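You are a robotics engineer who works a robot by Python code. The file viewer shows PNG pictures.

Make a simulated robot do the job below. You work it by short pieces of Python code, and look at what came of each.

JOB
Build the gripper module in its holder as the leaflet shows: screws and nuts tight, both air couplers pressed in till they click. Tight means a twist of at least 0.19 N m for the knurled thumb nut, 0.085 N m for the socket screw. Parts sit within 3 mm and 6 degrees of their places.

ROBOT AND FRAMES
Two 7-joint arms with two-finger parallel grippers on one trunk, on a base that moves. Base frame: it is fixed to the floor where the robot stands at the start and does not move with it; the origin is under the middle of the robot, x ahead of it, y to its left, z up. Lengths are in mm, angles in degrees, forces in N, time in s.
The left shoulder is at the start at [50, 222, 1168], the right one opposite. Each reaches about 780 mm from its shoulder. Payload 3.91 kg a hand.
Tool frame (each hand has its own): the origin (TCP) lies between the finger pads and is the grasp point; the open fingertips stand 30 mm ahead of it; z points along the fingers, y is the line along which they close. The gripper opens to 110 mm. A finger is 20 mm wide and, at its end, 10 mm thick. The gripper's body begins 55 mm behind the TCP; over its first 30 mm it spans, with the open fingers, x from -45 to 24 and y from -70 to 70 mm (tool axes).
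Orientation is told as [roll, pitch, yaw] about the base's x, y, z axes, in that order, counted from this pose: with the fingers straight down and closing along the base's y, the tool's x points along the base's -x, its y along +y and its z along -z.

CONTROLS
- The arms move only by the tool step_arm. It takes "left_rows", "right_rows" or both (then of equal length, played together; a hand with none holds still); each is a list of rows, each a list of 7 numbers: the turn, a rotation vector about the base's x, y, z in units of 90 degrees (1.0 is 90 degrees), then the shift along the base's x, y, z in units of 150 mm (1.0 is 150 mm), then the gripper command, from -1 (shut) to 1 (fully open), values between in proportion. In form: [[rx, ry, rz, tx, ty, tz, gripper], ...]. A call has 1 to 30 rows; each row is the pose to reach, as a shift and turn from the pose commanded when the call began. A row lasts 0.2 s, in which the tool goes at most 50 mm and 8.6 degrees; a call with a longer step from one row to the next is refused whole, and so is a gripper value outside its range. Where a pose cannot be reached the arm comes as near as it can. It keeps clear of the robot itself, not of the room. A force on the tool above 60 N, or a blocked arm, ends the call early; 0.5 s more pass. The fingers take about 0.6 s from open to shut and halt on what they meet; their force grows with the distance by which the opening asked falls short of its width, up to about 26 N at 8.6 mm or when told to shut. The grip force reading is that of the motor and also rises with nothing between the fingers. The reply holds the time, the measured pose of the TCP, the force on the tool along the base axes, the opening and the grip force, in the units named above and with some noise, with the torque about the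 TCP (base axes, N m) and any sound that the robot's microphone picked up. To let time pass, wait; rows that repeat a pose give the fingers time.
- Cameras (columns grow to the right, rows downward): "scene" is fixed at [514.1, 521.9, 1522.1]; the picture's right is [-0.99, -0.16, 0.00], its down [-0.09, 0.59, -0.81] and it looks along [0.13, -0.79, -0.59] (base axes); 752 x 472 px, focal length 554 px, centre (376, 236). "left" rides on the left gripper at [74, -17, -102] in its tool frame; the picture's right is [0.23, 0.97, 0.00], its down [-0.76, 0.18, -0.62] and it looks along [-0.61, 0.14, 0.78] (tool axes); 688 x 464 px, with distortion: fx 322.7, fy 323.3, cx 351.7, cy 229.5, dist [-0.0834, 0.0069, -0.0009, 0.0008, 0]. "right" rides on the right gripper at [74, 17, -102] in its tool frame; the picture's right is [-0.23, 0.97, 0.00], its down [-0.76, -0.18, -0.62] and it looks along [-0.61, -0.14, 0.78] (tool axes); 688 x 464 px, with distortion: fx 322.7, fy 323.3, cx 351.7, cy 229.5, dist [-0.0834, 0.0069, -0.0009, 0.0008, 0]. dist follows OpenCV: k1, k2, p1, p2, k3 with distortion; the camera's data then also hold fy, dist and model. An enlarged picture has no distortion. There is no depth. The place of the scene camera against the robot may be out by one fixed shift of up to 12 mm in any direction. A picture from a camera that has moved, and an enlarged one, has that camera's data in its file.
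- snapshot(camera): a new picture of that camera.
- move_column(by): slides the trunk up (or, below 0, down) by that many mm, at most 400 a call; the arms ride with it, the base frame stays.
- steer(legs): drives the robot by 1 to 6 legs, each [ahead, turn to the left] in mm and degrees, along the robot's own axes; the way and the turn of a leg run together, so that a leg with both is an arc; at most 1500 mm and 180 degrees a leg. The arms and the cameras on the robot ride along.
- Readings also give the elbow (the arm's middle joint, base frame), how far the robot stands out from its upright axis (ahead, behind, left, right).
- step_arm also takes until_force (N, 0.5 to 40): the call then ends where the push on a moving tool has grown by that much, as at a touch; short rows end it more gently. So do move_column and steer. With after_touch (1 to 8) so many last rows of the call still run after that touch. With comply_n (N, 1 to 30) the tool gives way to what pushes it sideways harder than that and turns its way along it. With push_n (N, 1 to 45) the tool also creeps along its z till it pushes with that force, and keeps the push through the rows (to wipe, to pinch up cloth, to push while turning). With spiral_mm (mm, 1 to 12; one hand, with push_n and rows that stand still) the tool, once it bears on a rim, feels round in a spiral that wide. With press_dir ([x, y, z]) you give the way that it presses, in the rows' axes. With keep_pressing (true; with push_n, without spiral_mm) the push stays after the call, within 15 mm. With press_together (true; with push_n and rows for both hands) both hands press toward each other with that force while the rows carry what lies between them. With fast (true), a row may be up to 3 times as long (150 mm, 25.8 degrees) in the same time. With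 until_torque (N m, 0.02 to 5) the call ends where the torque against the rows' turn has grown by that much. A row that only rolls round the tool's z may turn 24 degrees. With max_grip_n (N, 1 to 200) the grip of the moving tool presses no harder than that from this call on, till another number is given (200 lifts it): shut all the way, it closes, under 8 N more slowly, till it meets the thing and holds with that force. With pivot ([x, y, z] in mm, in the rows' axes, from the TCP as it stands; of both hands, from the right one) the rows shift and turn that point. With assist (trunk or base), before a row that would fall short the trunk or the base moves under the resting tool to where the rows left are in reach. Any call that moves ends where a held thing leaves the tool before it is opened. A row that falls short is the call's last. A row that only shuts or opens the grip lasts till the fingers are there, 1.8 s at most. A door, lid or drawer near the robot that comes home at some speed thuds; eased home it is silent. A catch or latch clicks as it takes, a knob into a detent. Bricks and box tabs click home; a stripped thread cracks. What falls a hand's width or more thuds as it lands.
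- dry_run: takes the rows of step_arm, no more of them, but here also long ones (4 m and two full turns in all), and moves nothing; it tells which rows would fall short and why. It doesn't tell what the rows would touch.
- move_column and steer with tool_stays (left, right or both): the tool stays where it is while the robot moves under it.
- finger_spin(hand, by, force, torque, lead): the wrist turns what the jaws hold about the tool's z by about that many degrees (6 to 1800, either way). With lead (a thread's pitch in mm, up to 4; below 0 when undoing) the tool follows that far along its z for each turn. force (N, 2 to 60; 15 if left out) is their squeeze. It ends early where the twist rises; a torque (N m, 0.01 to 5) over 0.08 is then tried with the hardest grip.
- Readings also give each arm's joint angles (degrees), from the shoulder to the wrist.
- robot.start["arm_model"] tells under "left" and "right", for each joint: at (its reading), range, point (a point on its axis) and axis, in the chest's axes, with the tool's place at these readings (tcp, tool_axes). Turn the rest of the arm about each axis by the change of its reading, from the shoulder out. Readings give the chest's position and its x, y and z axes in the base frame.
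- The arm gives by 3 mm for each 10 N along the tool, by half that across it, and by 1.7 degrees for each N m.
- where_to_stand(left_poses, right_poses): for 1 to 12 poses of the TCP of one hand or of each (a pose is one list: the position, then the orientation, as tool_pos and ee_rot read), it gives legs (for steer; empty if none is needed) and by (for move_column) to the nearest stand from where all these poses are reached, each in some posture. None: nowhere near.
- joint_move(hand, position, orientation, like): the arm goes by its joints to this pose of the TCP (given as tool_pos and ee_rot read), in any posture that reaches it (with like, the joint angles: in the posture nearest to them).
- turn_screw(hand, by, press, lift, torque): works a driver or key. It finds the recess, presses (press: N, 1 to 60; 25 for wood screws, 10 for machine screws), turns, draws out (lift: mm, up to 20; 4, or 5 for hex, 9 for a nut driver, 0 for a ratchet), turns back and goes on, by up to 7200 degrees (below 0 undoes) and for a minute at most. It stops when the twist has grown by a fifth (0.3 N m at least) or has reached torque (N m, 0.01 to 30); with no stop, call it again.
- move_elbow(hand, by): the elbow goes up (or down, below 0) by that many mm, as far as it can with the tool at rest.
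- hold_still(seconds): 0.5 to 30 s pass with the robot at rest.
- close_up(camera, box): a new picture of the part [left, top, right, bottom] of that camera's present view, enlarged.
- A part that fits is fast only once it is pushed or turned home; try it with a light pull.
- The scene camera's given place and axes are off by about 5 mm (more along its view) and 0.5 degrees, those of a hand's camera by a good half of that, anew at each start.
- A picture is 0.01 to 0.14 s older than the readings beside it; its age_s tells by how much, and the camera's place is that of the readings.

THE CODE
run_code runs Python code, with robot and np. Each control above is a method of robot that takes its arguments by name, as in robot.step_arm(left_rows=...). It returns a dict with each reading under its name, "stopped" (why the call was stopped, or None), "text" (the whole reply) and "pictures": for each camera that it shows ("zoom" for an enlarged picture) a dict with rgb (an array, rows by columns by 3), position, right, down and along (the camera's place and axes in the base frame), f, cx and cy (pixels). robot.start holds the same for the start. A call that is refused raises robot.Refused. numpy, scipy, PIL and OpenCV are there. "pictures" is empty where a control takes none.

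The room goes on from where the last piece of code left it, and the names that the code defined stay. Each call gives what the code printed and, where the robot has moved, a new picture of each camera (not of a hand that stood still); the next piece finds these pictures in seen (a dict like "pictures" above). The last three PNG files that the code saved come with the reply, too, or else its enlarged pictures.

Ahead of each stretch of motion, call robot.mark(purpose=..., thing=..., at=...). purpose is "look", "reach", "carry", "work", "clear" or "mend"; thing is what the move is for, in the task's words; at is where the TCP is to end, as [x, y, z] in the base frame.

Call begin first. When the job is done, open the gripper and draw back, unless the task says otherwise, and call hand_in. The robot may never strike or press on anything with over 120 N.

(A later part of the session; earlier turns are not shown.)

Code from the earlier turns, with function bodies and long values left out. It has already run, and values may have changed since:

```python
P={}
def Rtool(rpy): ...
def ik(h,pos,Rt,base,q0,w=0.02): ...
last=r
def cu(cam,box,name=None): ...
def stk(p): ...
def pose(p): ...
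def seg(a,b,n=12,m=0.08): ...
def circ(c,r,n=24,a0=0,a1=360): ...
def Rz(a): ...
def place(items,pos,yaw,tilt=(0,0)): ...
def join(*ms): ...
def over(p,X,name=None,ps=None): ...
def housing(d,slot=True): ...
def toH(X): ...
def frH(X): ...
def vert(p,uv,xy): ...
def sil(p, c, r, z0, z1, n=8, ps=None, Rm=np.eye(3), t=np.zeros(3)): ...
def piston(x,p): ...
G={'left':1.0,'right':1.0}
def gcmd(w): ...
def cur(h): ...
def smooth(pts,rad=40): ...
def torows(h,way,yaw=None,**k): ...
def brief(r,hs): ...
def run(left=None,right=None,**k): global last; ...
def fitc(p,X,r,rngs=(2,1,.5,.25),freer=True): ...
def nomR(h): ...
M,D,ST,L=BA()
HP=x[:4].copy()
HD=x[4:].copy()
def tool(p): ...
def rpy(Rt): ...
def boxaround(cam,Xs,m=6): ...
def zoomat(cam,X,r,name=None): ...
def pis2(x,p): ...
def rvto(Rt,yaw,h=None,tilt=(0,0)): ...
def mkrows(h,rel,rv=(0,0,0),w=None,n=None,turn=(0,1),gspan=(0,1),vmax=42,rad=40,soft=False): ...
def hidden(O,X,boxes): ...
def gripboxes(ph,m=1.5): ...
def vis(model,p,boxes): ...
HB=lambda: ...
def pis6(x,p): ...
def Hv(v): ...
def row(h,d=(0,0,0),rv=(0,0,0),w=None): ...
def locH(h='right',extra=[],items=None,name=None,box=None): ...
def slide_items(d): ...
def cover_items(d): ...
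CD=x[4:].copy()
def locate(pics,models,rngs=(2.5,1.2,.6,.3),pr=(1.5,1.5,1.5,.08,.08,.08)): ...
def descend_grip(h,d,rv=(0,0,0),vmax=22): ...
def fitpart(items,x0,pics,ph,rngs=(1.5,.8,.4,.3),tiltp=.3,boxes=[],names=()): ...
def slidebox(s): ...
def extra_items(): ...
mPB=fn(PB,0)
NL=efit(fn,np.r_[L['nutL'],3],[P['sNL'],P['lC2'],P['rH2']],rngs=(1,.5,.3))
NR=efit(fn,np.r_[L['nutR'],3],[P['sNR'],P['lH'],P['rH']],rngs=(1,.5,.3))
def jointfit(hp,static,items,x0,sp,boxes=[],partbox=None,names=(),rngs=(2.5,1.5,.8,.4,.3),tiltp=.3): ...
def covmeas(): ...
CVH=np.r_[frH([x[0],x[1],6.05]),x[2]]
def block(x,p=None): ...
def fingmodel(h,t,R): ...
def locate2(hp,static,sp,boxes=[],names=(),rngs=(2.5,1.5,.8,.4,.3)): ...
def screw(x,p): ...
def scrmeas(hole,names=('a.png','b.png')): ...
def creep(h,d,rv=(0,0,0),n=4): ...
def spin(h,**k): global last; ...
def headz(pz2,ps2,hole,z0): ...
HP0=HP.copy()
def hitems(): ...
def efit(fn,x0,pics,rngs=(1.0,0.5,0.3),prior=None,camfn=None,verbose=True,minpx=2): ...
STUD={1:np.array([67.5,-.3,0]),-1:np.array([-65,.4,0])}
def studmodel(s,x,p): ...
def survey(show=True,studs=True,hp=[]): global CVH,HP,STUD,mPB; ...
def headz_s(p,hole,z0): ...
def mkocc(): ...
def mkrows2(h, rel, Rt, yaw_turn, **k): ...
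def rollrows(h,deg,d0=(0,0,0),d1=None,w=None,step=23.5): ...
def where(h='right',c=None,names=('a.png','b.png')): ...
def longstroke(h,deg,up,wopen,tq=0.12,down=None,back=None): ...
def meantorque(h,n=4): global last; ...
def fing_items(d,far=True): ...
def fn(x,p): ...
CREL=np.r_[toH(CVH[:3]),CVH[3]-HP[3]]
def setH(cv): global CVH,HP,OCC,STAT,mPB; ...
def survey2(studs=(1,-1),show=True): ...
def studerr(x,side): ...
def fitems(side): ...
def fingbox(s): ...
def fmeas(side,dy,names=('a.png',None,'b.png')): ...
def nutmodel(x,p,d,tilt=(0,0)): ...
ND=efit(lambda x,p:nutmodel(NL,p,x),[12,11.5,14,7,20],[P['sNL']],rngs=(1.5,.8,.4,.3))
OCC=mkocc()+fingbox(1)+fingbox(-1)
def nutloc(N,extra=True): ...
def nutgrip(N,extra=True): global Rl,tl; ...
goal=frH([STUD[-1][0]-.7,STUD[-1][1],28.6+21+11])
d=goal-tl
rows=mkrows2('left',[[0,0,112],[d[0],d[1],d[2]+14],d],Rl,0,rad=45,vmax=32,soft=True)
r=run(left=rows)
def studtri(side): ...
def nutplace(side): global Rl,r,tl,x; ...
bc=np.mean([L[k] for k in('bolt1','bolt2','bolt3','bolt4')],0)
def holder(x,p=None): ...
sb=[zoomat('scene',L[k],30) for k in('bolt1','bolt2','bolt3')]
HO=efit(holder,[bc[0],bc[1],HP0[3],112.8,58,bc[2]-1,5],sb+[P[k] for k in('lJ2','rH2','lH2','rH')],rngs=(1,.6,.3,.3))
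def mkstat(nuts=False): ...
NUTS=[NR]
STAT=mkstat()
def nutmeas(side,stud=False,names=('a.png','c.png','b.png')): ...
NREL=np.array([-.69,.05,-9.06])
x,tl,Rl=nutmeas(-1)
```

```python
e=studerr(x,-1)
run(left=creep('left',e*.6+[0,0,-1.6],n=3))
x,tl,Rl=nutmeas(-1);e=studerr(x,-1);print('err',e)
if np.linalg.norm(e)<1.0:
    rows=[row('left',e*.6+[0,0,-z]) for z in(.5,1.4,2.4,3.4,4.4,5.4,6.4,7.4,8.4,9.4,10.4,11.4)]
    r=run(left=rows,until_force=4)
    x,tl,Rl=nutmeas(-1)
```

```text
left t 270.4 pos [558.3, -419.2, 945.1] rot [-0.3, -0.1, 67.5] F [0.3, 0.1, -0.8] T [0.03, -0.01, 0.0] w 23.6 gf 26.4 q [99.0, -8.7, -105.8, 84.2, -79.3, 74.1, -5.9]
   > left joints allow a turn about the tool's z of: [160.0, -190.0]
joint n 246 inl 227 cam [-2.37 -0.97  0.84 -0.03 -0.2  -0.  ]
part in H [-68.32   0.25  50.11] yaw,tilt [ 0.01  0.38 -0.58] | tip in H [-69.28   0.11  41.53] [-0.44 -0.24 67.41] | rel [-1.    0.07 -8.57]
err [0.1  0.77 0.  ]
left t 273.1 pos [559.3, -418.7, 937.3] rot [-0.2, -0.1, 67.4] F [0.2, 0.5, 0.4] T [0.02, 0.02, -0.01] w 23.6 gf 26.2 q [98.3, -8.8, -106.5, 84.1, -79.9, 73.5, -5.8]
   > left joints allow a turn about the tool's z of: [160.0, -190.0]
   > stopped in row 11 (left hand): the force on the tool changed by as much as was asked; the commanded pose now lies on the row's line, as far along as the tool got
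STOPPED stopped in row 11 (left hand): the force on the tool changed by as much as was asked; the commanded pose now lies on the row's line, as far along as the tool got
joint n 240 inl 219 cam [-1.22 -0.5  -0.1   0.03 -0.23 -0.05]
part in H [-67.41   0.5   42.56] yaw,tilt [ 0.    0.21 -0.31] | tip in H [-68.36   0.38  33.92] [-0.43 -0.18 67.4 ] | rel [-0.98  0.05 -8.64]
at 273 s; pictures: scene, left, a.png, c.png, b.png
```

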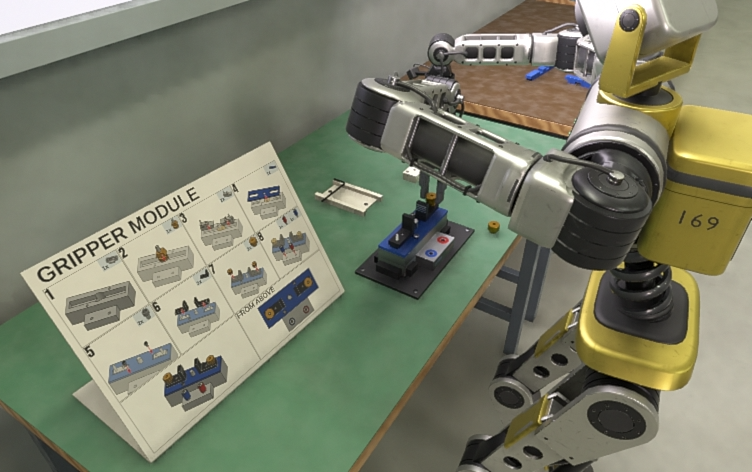

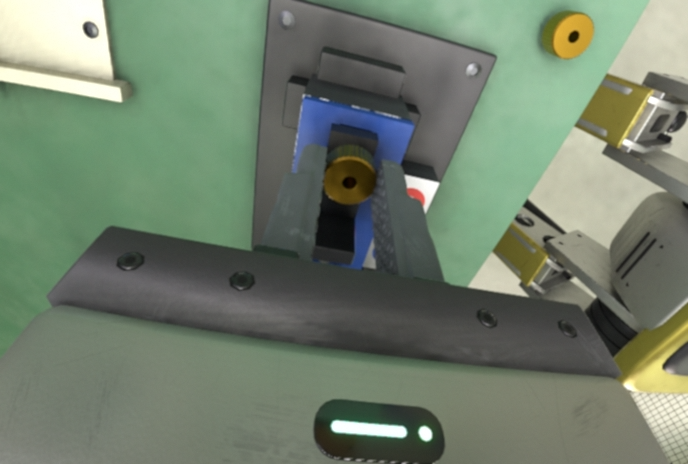

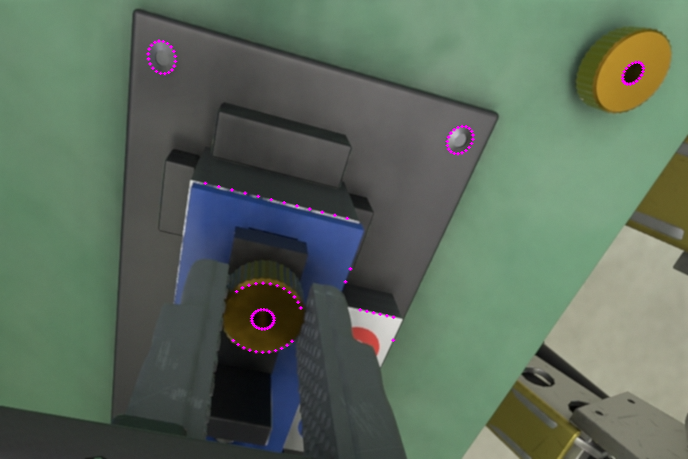

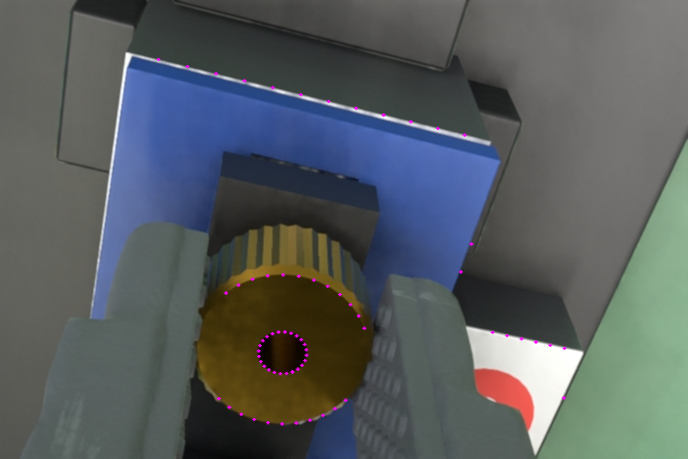

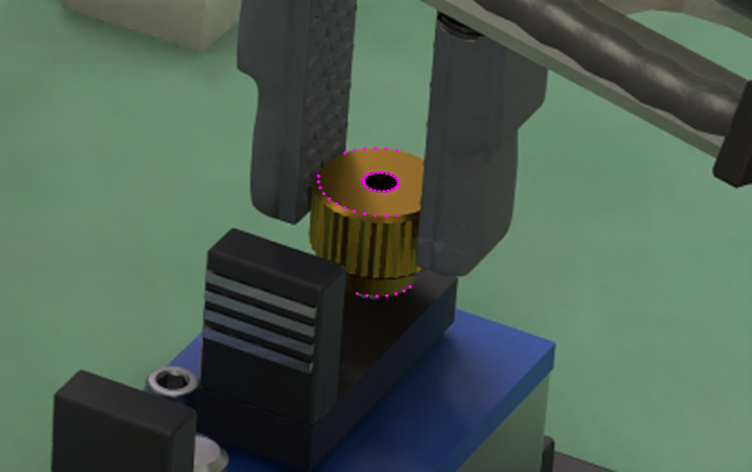

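```python
robot.mark(purpose='work',thing='thumb nut',at=list(frH([-67,0,61])))
def nutstart(side,deg):
    ecc=(x[:3]-tl)*[.85,.85,0];n=int(np.ceil(deg/23.5))
    rows=[row('left',ecc-Rz(-deg*i/n)@ecc+[0,0,-.2-.5*i/n],(0,0,-deg*i/n)) for i in range(1,n+1)]
    print(robot.dry_run(left_rows=rows)['text'])
    return run(left=rows,until_torque=0.2),Rz(-deg)@ecc
def nutstate(side,z0,names=('a.png','b.png')):
    pj=cu('left',[120,0,600,280]);pz=cu('left',[295,115,410,215]);ps=zoomat('scene',frH([67*side,0,35]),50)
    c=frH([STUD[side][0],STUD[side][1],z0]);nb=[(c,np.eye(3),[-14,-14,-21],[14,14,1])]
    t,R=locate2([pj],STAT,[ps],boxes=OCC+nb,names=names)
    B=gripboxes(pj,1);it=[circ((0,0,0),3.25,24),circ((0,0,0),ND[1],36)];m0=place(it,c,0);ks={id(p):~hidden(pose(p)[0],m0[0],B) for p in(pz,ps)}
    def fn(x,p):
        X,T=place(it,x,0);return X[ks[id(p)]],T[ks[id(p)]]
    pics=[p for p in(pz,ps) if ks[id(p)].sum()>5]
    X=efit(fn,c,pics,rngs=(1.5,.8,.4,.25),prior=[1.5,1.5,1.5],verbose=False);over(pz,fn(X,pz)[0],'c.png');print('nut',toH(X),'views',len(pics));return t,R,X
r,ecc=nutstart(-1,138)
tl,Rl,X=nutstate(-1,42.2)
if not r['stopped']:
    rows=[row('left',w=30)]+rollrows('left',280,ecc,w=30)
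    print(robot.dry_run(left_rows=rows)['text'])
    r=run(left=rows);tl,Rl,X=nutstate(-1,42.2)
```

```text
every row is in reach
left t 274.8 pos [559.9, -416.7, 937.1] rot [0.2, 0.0, -70.8] F [-0.6, -0.3, -0.4] T [0.02, -0.05, 0.05] w 23.6 gf 26.5 q [93.3, -7.4, -101.5, 84.3, -85.7, 78.5, -143.3]
   > left joints allow a turn about the tool's z of: [30.0, -320.0]
loc n 127 inl 97 cam [ 2.01 -0.1   1.6   0.03 -0.02 -0.01] tip [ 559.58 -417.94  906.98] H [-67.09   0.7   33.17] [  0.18  -0.09 -70.74]
nut [-67.65   0.3   42.17] views 2
every row is in reach
left t 278.2 pos [559.6, -418.8, 935.2] rot [0.0, -0.2, -150.7] F [0.0, 0.2, 0.4] T [0.02, -0.03, -0.01] w 29.7 gf 0.1 q [105.6, -11.4, -114.4, 84.0, -69.9, 65.4, 133.4]
   > left joints allow a turn about the tool's z of: [300.0, -40.0]
loc n 130 inl 116 cam [ 1.9  -1.8   0.8  -0.01 -0.06  0.01] tip [ 559.57 -418.26  905.58] H [-67.39   0.59  31.77] [  -0.02   -0.14 -150.73]
nut [-67.36   0.43  42.19] views 2
at 278 s; pictures: scene, left, a.png, b.png, c.png
```

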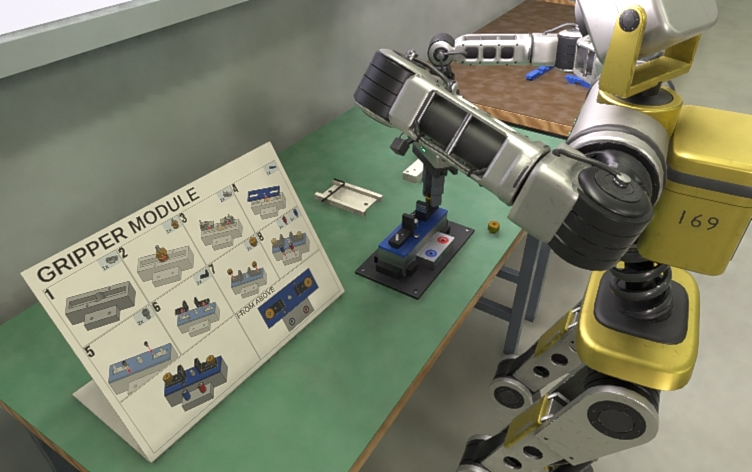

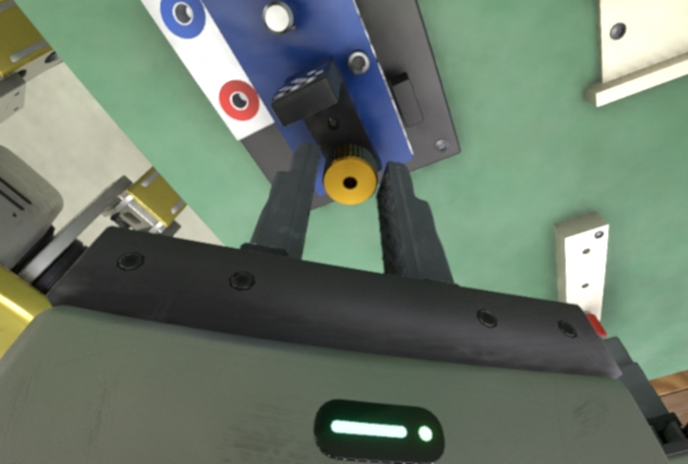

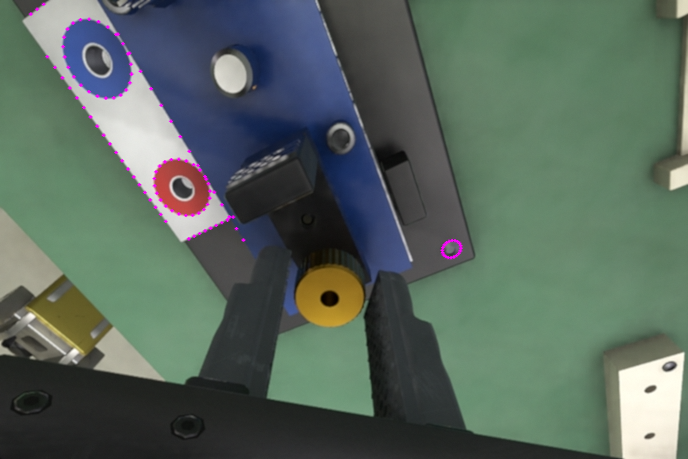

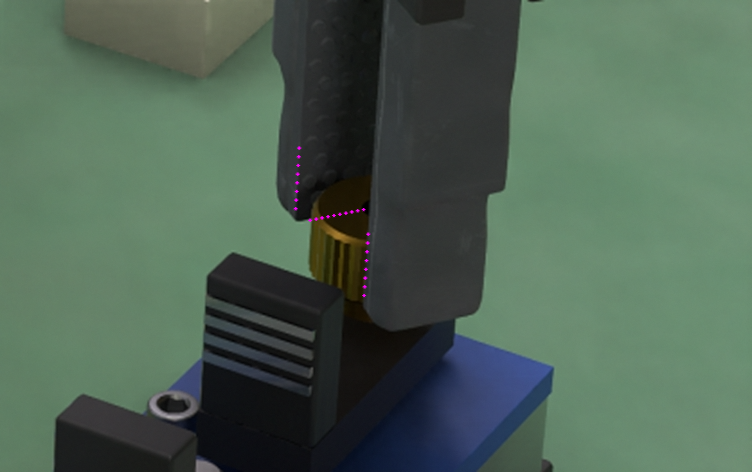

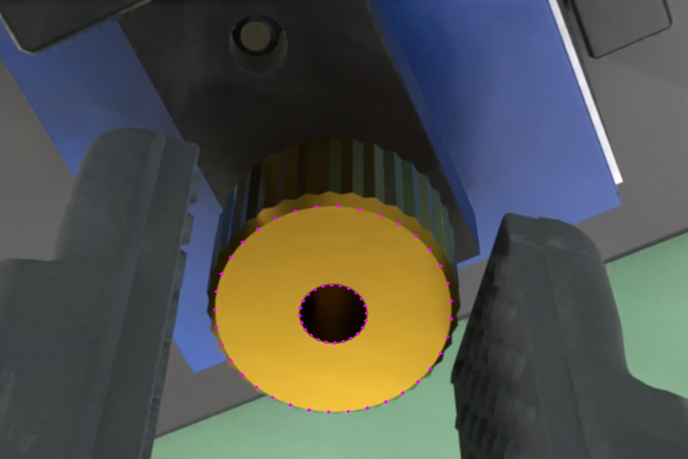

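```python
def nutrun(side,z0,deg=290,nmax=6):
    global r,tl,Rl,X
    run(left=[row('left',w=0)])
    for i in range(nmax):
        r=run(left=rollrows('left',-deg,(0,0,-.4),(0,0,-1.7)),until_torque=0.22);z0-=deg/360
        if r['stopped']: break
        tl,Rl,X=nutstate(side,max(z0,38.3));err=X-frH([STUD[side][0],STUD[side][1],0]);err[2]=0
        if np.linalg.norm(err)>2 or np.linalg.norm(r['left_force'])>9 or toH(X)[2]>z0+.6 or r['left_ft_torque'][2]>.15: print('pause');return
        c=(X-tl)*[.4,.4,0]+[0,0,1.7+np.clip(32-toH(tl)[2],-.6,.6)]
        rows=[row('left',w=30)]+rollrows('left',deg,c,w=30);rows+=[rows[-1],rows[-1][:6]+[-1.0]]
        r=run(left=rows)
        if r['stopped']: break
    tl,Rl,X=nutstate(side,38.4)
nutrun(-1,42.19)
```

```text
left t 278.7 pos [559.9, -418.8, 935.0] rot [0.1, -0.1, -150.6] F [0.7, -0.3, 0.3] T [-0.05, -0.03, -0.02] w 24.0 gf 25.8 q [105.6, -11.4, -114.4, 84.0, -70.0, 65.3, 133.5]
   > left_mean force: [0.27, 0.02, -0.1]
   > right_mean force: [0.36, 0.18, 0.1]
   > left joints allow a turn about the tool's z of: [300.0, -40.0]
left t 281.7 pos [559.6, -419.6, 935.9] rot [-0.3, 0.1, -80.6] F [-1.2, 0.5, 0.8] T [0.01, 0.06, 0.01] w 24.0 gf 26.6 q [92.5, -7.3, -101.1, 83.9, -86.0, 78.8, -153.7]
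   > left joints allow a turn about the tool's z of: [10.0, -330.0]
loc n 61 inl 33 cam [ 1.12  0.05 -1.27  0.   -0.02  0.01] tip [ 557.66 -417.46  903.74] H [-67.39   2.66  29.93] [ -0.39  -0.01 -80.72]
nut [-67.41   0.04  41.48] views 2
Traceback (most recent call last):
  File "code108", line 15, in <module>
    nutrun(-1,42.19)
    ~~~~~~^^^^^^^^^^
  File "code108", line 12, in nutrun
    r=run(left=rows)
  File "code21", line 58, in run
    r=robot.step_arm(**a,**k);last=r
Refused: row 2 steps farther than a row can; nothing moved
at 282 s; pictures: scene, left, a.png, b.png, c.png
```

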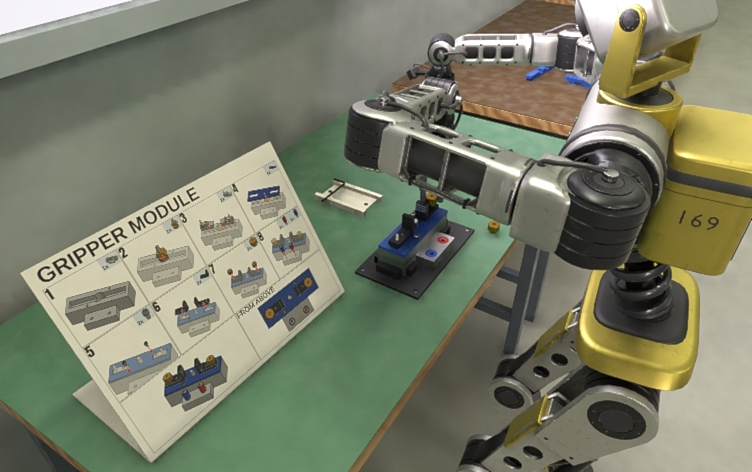

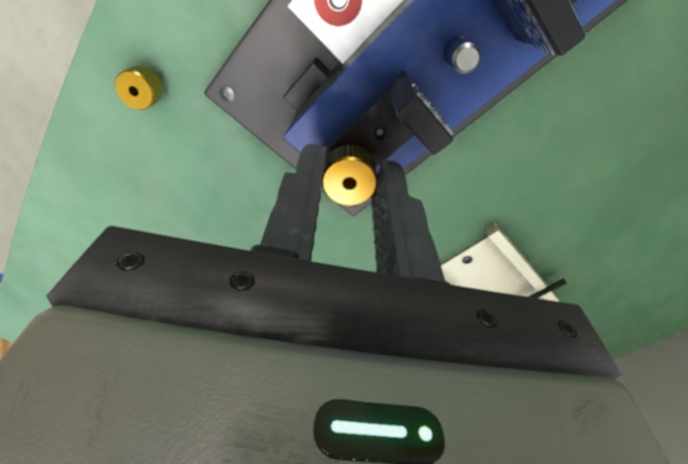

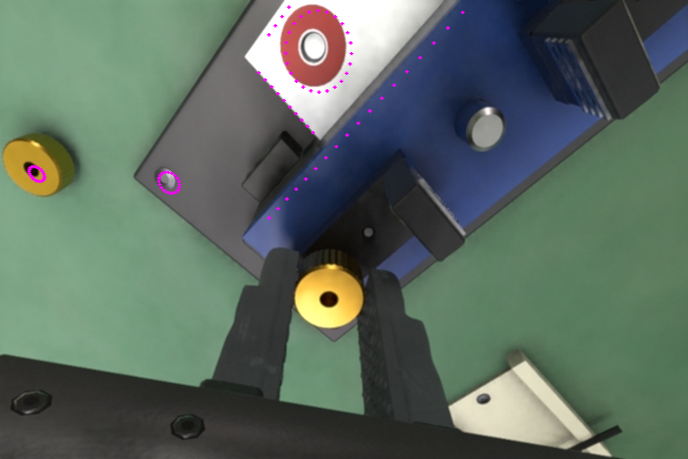

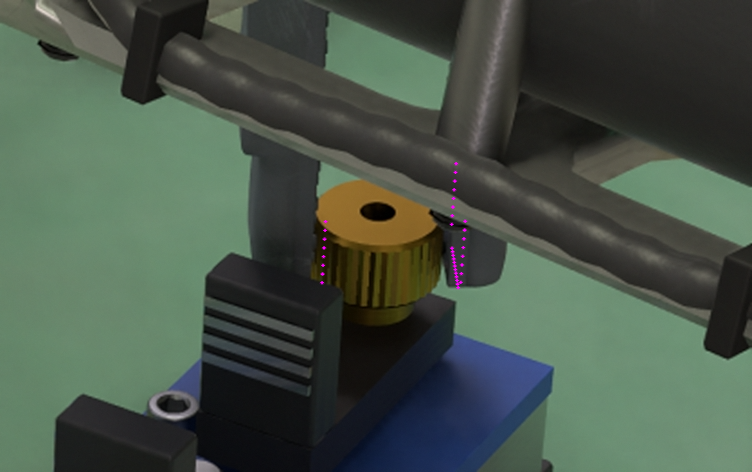

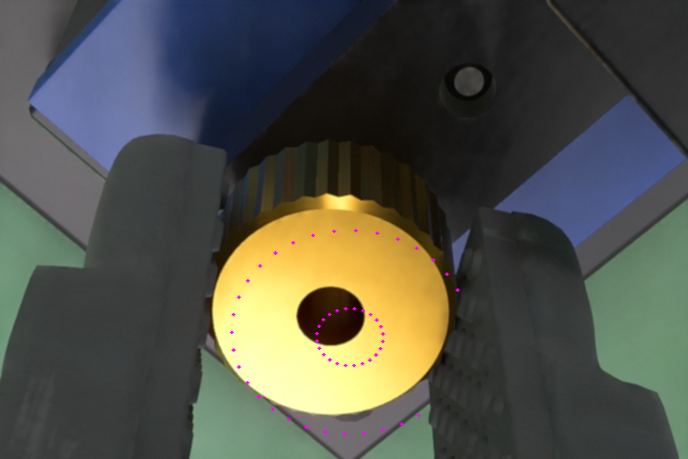

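```python
def nutscene(side,z0,zp=.3,name='a.png'):
    ps=zoomat('scene',frH([67*side,0,35]),50);c=frH([STUD[side][0],STUD[side][1],z0])
    fn=lambda x,p:place([circ((0,0,0),3.25,36),circ((0,0,0),ND[1],36)],x,0)
    X=efit(fn,c,[ps],rngs=(1.5,.8,.4,.25),prior=[1.5,1.5,zp],verbose=False);over(ps,fn(X,ps)[0],name)
    pz=cu('left',[295,115,410,215]);ST.pop(stk(pz),None);t,R=tool(pz)
    fn2=lambda x,p:place([circ((0,0,0),3.25,24),circ((0,0,0),ND[1],48)],t+R@x,0)
    rel=efit(fn2,[0,0,-9.5],[pz],rngs=(2,1,.5,.25),prior=[2,2,3],verbose=False)
    print('nut',toH(X),'in tool',rel);return X,rel
def nutrun(side,z0,deg=290,nmax=6,first=True,net=-.2):
    global r
    for i in range(nmax):
        if first and i==0: run(left=[row('left',w=0)])
        else:
            c=np.array([0,0,1.7+net])
            rows=[row('left',c*.5,w=30)]+rollrows('left',deg,c,w=30);rows+=[rows[-1],rows[-1][:6]+[-1.0]]
            r=run(left=rows)
            if r['stopped']: return
        r=run(left=rollrows('left',-deg,(0,0,-.4),(0,0,-1.7)),until_torque=0.22);z0=max(38.3,z0-deg/360)
        X,rel=nutscene(side,z0);err=X-frH([STUD[side][0],STUD[side][1],z0])
        if r['stopped']: return
        if np.linalg.norm(err)>1.8 or np.linalg.norm(r['left_force'])>9 or r['left_ft_torque'][2]>.15: print('pause');return
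nutrun(-1,41.4,first=False)
```

```text
left t 285.7 pos [558.8, -418.0, 936.8] rot [0.2, -0.2, -150.6] F [-0.5, 0.7, -0.3] T [-0.02, -0.02, 0.03] w 23.6 gf 26.0 q [105.7, -11.4, -114.2, 84.2, -70.2, 65.3, 133.7]
   > left_mean force: [-0.08, 0.12, 0.45]
   > right_mean force: [-0.1, 0.02, 0.07]
   > left joints allow a turn about the tool's z of: [300.0, -40.0]
left t 288.8 pos [559.3, -419.3, 935.7] rot [-0.1, 0.0, -80.6] F [-0.3, 0.4, 1.8] T [0.02, -0.11, -0.01] w 23.6 gf 26.0 q [92.8, -7.4, -101.2, 83.8, -85.8, 78.8, -153.7]
   > left joints allow a turn about the tool's z of: [10.0, -330.0]
nut [-67.4    0.12  40.54] in tool [ 0.29 -0.08 -8.75]
left t 292.9 pos [559.9, -418.6, 936.1] rot [0.2, -0.2, -150.6] F [-0.5, 0.4, -0.5] T [0.02, -0.03, 0.03] w 23.9 gf 26.4 q [105.0, -11.0, -113.8, 84.1, -71.0, 65.9, 133.8]
   > left_mean force: [-0.37, 0.15, 0.25]
   > right_mean force: [-0.09, 0.01, 0.07]
   > left joints allow a turn about the tool's z of: [300.0, -40.0]
left t 296.0 pos [559.6, -417.6, 934.9] rot [-0.2, 0.1, -80.9] F [-1.4, 3.1, 3.0] T [0.03, 0.03, 0.03] w 23.9 gf 26.0 q [92.5, -7.4, -101.1, 83.7, -85.8, 79.0, -154.1]
   > left joints allow a turn about the tool's z of: [10.0, -330.0]
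nut [-67.64  -0.02  39.74] in tool [-0.6  -0.07 -8.12]
left t 300.1 pos [558.9, -418.1, 936.1] rot [0.1, -0.1, -150.6] F [-0.1, 0.3, 0.2] T [0.0, -0.03, 0.03] w 24.2 gf 26.2 q [105.3, -11.2, -114.0, 84.0, -70.5, 65.7, 133.6]
   > left_mean force: [-0.11, 0.06, 0.06]
   > right_mean force: [0.02, -0.07, 0.1]
   > left joints allow a turn about the tool's z of: [300.0, -40.0]
left t 303.1 pos [559.2, -418.0, 934.1] rot [0.0, -0.3, -80.8] F [0.8, 0.0, 2.6] T [0.03, 0.06, -0.02] w 23.9 gf 26.2 q [92.8, -7.3, -101.5, 84.2, -86.1, 78.3, -153.6]
   > left joints allow a turn about the tool's z of: [10.0, -330.0]
nut [-67.59   0.25  38.94] in tool [-0.37 -0.08 -7.45]
left t 307.1 pos [558.7, -416.9, 936.3] rot [-0.3, 0.0, -150.7] F [0.7, -0.3, 0.5] T [-0.01, 0.02, 0.01] w 23.5 gf 25.9 q [105.1, -11.2, -113.9, 83.8, -70.5, 66.1, 133.3]
   > left_mean force: [0.11, -0.25, 0.14]
   > right_mean force: [-0.23, -0.15, -0.22]
   > left joints allow a turn about the tool's z of: [300.0, -40.0]
left t 309.3 pos [558.7, -417.1, 935.4] rot [0.1, -0.2, 43.1] F [0.0, -0.9, 0.2] T [0.01, 0.0, 0.04] w 23.6 gf 26.1 q [95.6, -8.1, -104.2, 84.1, -82.9, 75.9, -29.8]
   > left joints allow a turn about the tool's z of: [140.0, -210.0]
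   > stopped in row 9 (left hand): the torque grew by the amount asked; the commanded pose is now the measured one
STOPPED stopped in row 9 (left hand): the torque grew by the amount asked; the commanded pose is now the measured one
nut [-66.46  -0.03  38.21] in tool [-1.14 -0.06 -7.18]
at 309 s; pictures: scene, left, a.png
```

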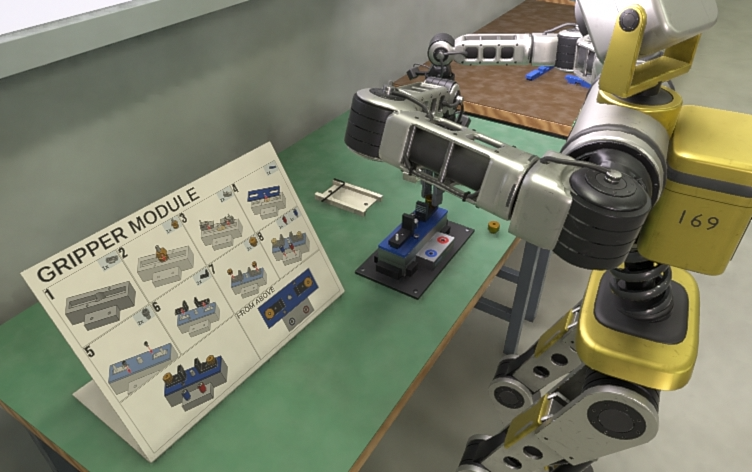

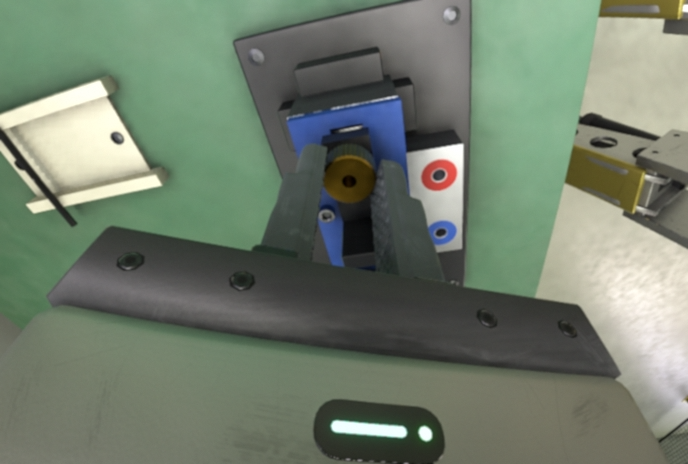

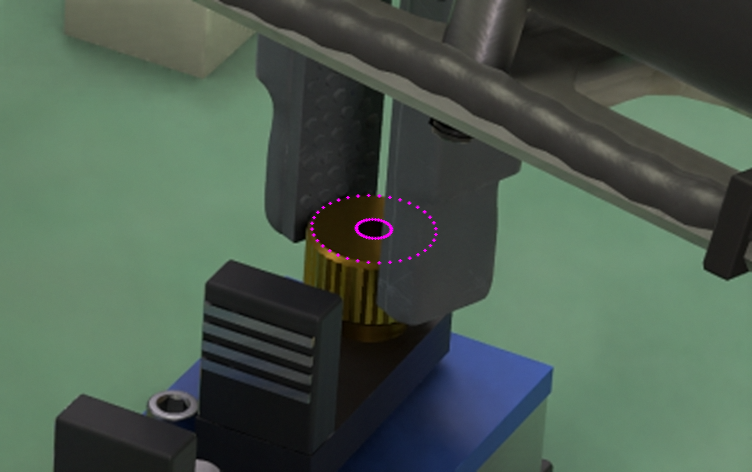

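```python
r=run(left=rollrows('left',-20,step=4.1),until_torque=0.25)
X,rel=nutscene(-1,38.3)
```

```text
left t 310.2 pos [558.5, -417.2, 935.4] rot [0.0, -0.1, 40.5] F [0.5, -0.2, 0.2] T [0.0, 0.01, -0.07] w 23.8 gf 26.0 q [95.5, -8.1, -104.1, 84.1, -83.0, 76.1, -32.4]
   > left joints allow a turn about the tool's z of: [140.0, -210.0]
   > stopped in row 3 (left hand): the torque grew by the amount asked; the commanded pose is now the measured one
STOPPED stopped in row 3 (left hand): the torque grew by the amount asked; the commanded pose is now the measured one
nut [-66.49  -0.05  38.23] in tool [-1.25 -0.09 -7.17]
at 310 s; pictures: scene, a.png
```

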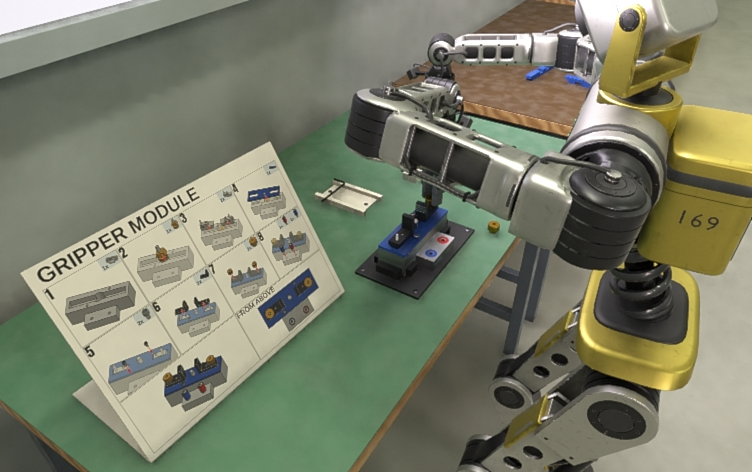

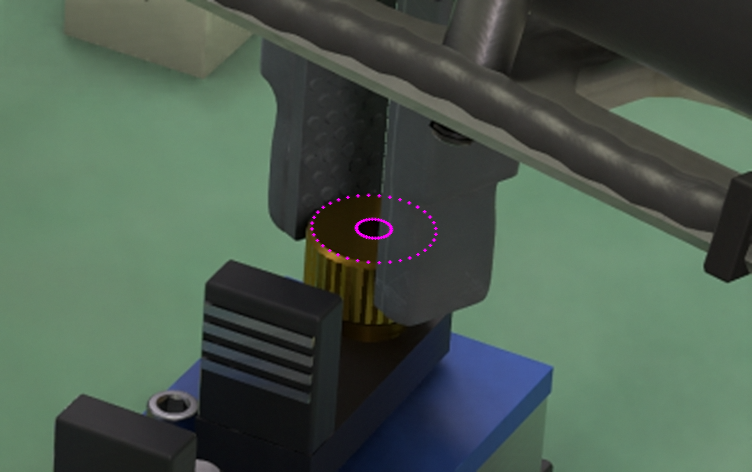

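```python
r=run(left=rollrows('left',-10,step=3.4),until_torque=0.6)
X,rel=nutscene(-1,38.3)
```

```text
left t 311.0 pos [558.4, -417.1, 935.4] rot [-0.1, -0.3, 31.0] F [0.0, -0.1, -0.5] T [0.01, -0.01, 0.19] w 24.1 gf 25.8 q [95.2, -8.0, -103.8, 84.1, -83.4, 76.4, -41.8]
   > left joints allow a turn about the tool's z of: [130.0, -220.0]
nut [-66.58  -0.02  38.23] in tool [-1.26 -0.06 -7.11]
at 311 s; pictures: scene, left, a.png
```

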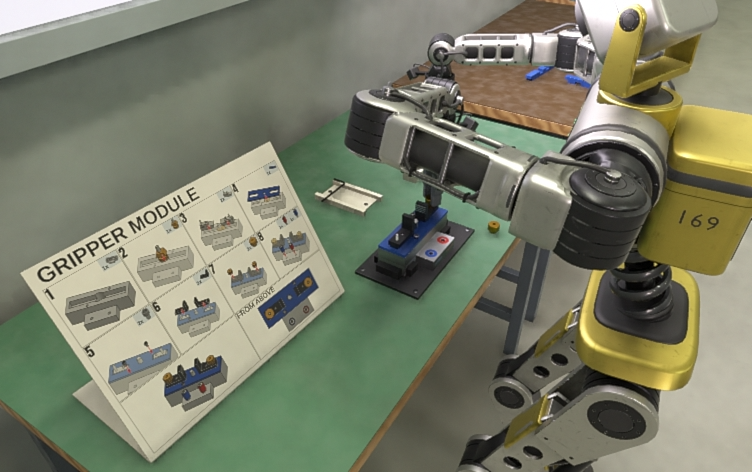

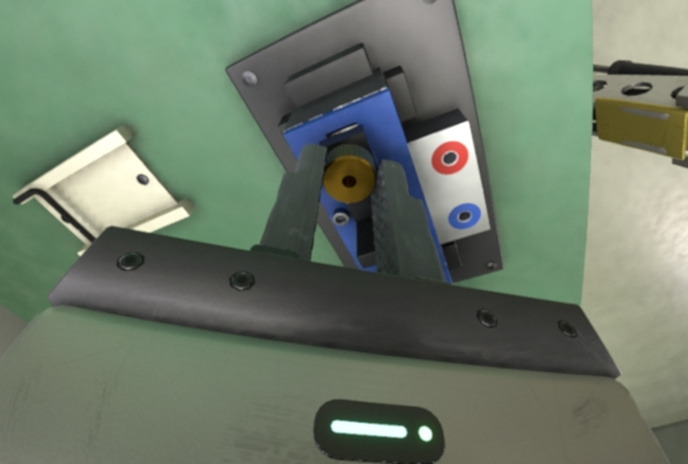

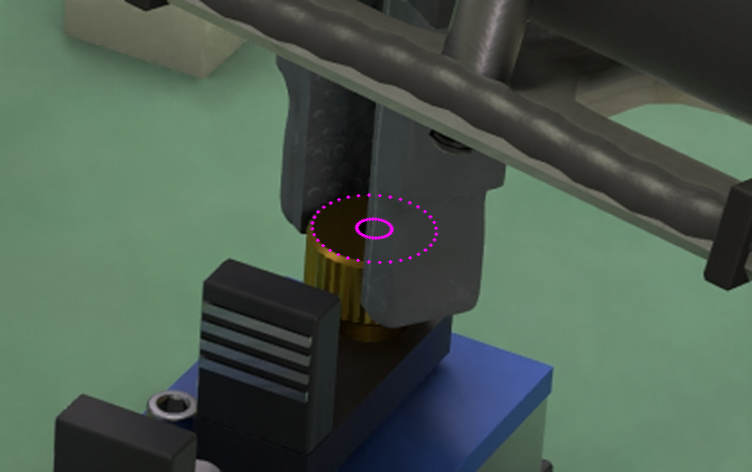

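```python
STUD[-1][:2]=toH(X)[:2]
tl,Rl,X=nutstate(-1,38.25)
gN=NR[:3]+[0,0,-9];d=gN+[0,0,24]-tl
G['left']=gcmd(40)
rows=mkrows2('left',[[0,0,30],[d[0],d[1],8],d],Rl,67.3-rpy(Rl)[2],turn=(.12,.9),rad=30,vmax=32)
G['left']=-1.0
full=rows+[rows[-1][:5]+[rows[-1][5]-24/150,rows[-1][6]]]
print(robot.dry_run(left_rows=full)['text'])
base=[248.6,-202.9,-16.46,1167.4]
q,e=ik('left',gN+[0,0,30],Rtool([0,0,67.3]),base,np.array(last['left_joint angles']));print(q,e)
```

```text
loc n 165 inl 150 cam [-0.02  0.74  1.95 -0.21 -0.05  0.24] tip [ 559.36 -417.76  905.34] H [-67.02   0.97  31.53] [-0.12 -0.16 31.22]
nut [-66.06   0.21  38.67] views 2
every row is in reach
[  58.86  -20.    -90.16   83.64 -120.41   96.55    5.58] 2.8538371579137136
at 311 s; pictures: scene, a.png, b.png, c.png
```

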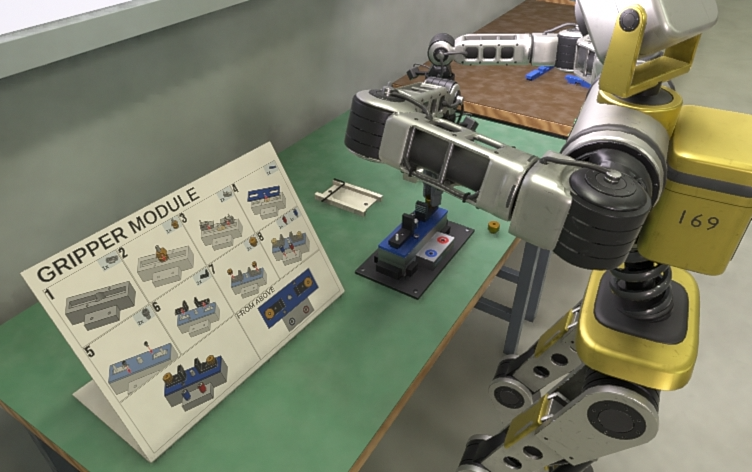

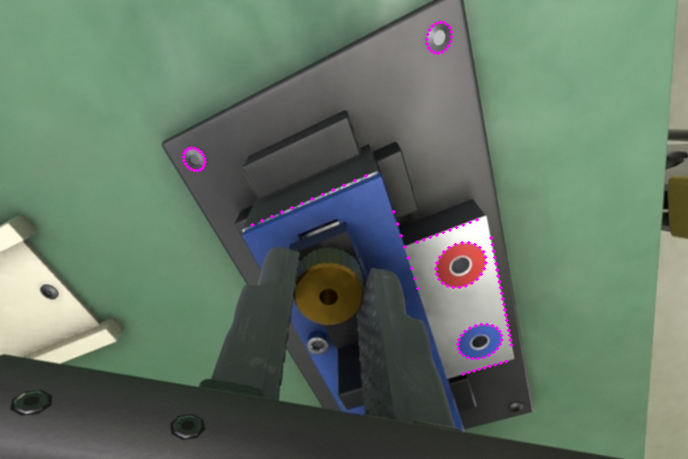

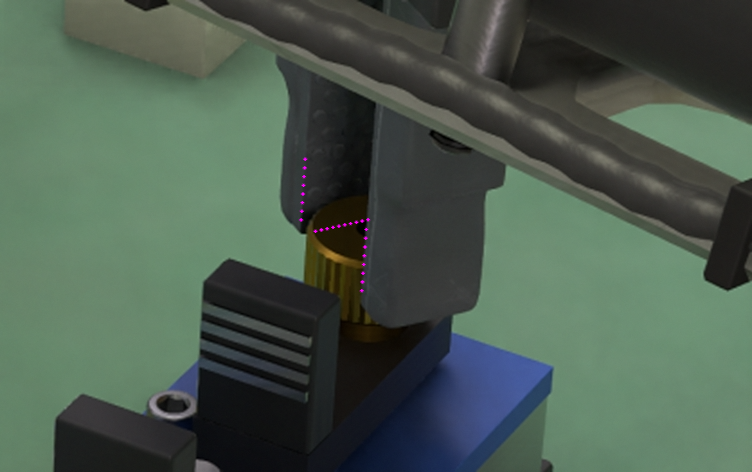

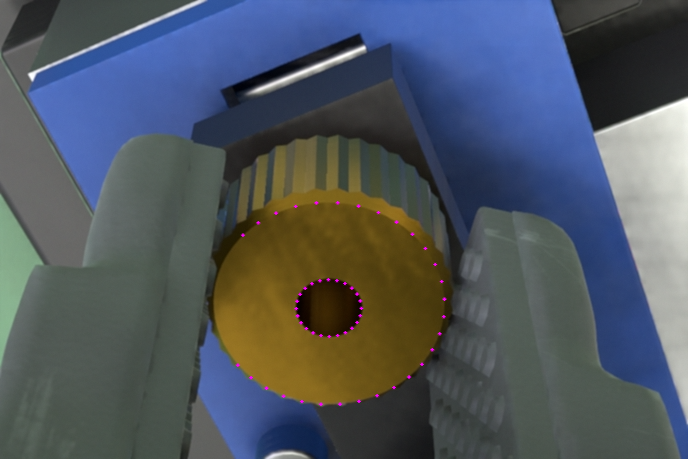

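```python
robot.mark(purpose='clear',thing='thumb nut',at=list(tl+[0,0,60]))
run(left=[row('left',w=40)])
robot.mark(purpose='reach',thing='second thumb nut',at=list(gN+[0,0,30]))
r=run(left=rows)
pj=cu('left',[280,90,420,200]);pw=cu('left',[0,20,300,300]);ps=zoomat('scene',gN+[0,0,15],50,'b.png')
NUTS=[];STAT=mkstat()
tl,Rl=locate2([pj,pw],join(nutmodel(NR,pj,ND),STAT),[],boxes=OCC,names=('a.png','c.png'));print(gN-tl)
```

```text
left t 311.5 pos [558.3, -417.1, 935.4] rot [0.1, -0.3, 30.5] F [-1.1, -0.1, -0.5] T [-0.01, 0.0, -0.01] w 40.2 gf 0.1 q [95.2, -8.0, -103.7, 84.2, -83.4, 76.4, -42.3]
   > left_mean force: [-0.11, -0.11, 0.25]
   > right_mean force: [-0.2, 0.09, 0.17]
   > left joints allow a turn about the tool's z of: [130.0, -220.0]
left t 313.6 pos [425.9, -450.6, 882.4] rot [0.0, -0.2, 66.7] F [0.0, 0.7, -0.7] T [0.03, -0.04, -0.02] w 40.2 gf 0.0 q [83.4, -23.7, -104.3, 84.0, -94.9, 78.0, 12.0]
   > left joints allow a turn about the tool's z of: [180.0, -160.0]
loc n 171 inl 122 cam [-0.54 -1.12  0.37  0.    0.01 -0.03] tip [ 427.11 -450.77  853.4 ] H [-148.61  110.16  -20.41] [ 0.07 -0.23 66.73]
[ -0.15   0.98 -22.57]
at 314 s; pictures: scene, left, b.png, a.png, c.png
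```

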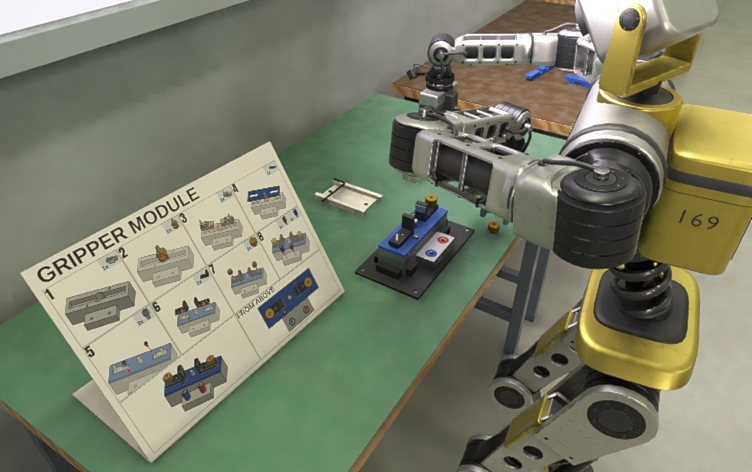

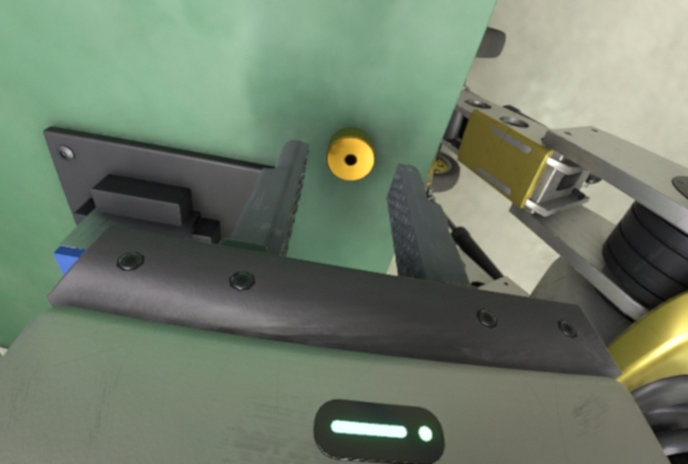

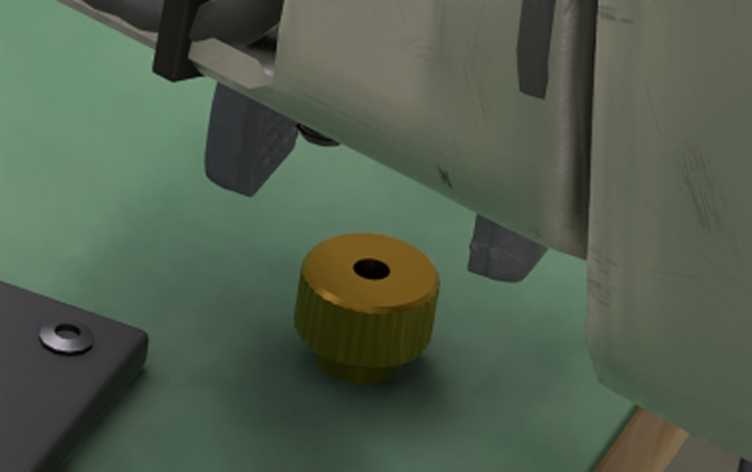

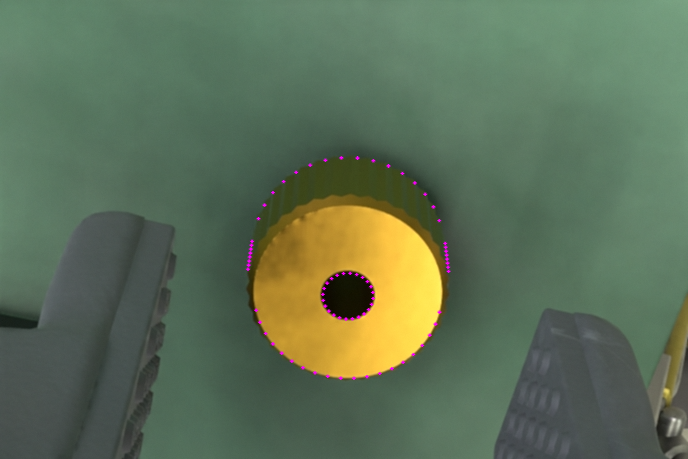

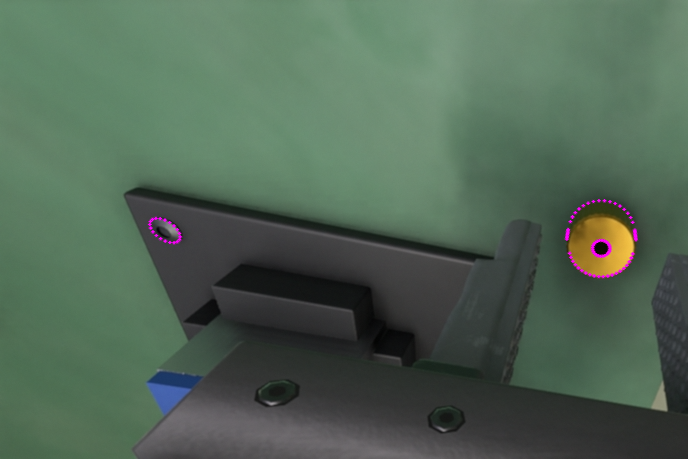

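```python
def survey3(show=False):
    global STAT,OCC
    pics=[zoomat('scene',frH([u,v,0]),52) for u,v in((50,20),(-40,20))]
    def fn(x,p):
        yaw=x[2]-CREL[3];cv=np.r_[x[:2],CVH[2]];hp=cv-Rz(yaw)@CREL[:3]
        return join(place(cover_items(CD)[:4],cv,x[2]),place(hitems(),hp,yaw))
    x0=CVH[[0,1,3]];ks={id(p):~hidden(pose(p)[0],fn(x0,p)[0],fingbox(1)+fingbox(-1)) for p in pics}
    f2=lambda x,p:tuple(a[ks[id(p)]] for a in fn(x,p))
    xx=efit(f2,x0,pics,rngs=(1.2,.8,.4,.25));setH(np.r_[xx[:2],CVH[2],xx[2]]);OCC=mkocc()+fingbox(1)+fingbox(-1)
    if show:
        for p,n in zip(pics,'ab'): over(p,f2(xx,p)[0],n+'.png')
survey3()
ps=zoomat('scene',frH([67,0,28]),30)
def fn(x,p):
    c=frH([x[0],x[1],28.63]);s1,a=sil(p,(0,0),2.95,-2,-8,10,t=c);return place(s1+[circ((0,0,0),2.0,24)],c,0)
STUD[1][:2]=efit(fn,STUD[1][:2],[ps],rngs=(1,.5,.25));print(STUD[1]);over(ps,fn(STUD[1],ps)[0],'c.png')
print(robot.dry_run(left_rows=[row('left',gN-tl)])['text'])
nutgrip(NR,extra=False)
```

```text
fit n 221 inl 188
housing shift [0.7  0.56 0.  ] 0.1531844641831981
fit n 44 inl 40
[67.39 -0.38  0.04]
every row is in reach
left t 314.7 pos [425.1, -449.1, 861.9] rot [0.1, -0.1, 66.6] F [0.7, 0.8, 0.0] T [0.04, -0.02, 0.03] w 40.2 gf 0.0 q [80.1, -23.5, -106.2, 82.8, -97.6, 77.0, 11.6]
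   > left joints allow a turn about the tool's z of: [180.0, -160.0]
loc n 76 inl 47 cam [-0.75 -0.43  0.47  0.    0.    0.  ] tip [ 427.18 -449.18  832.17] H [-146.84  111.25  -41.63] [ 0.17 -0.11 66.57]
err [-0.22 -0.61 -1.34] [ 0.66 -0.04  1.34]
left t 315.8 pos [425.4, -449.0, 861.5] rot [0.0, 0.0, 66.7] F [-0.3, 0.1, 0.8] T [-0.01, 0.01, 0.0] w 23.8 gf 25.9 q [80.1, -23.5, -106.3, 82.9, -97.6, 77.0, 11.6]
   > left_mean force: [-0.02, 0.01, 0.2]
   > right_mean force: [-0.41, -0.1, 0.01]
   > left joints allow a turn about the tool's z of: [180.0, -160.0]
loc n 49 inl 33 cam [-0.78 -0.21  0.23 -0.    0.    0.  ] tip [ 427.46 -448.93  831.55] H [-146.5   111.09  -42.26] [ 0.17 -0.13 66.58]
rel [ 0.98  0.14 -8.29]
at 316 s; pictures: scene, left, c.png, a.png
```

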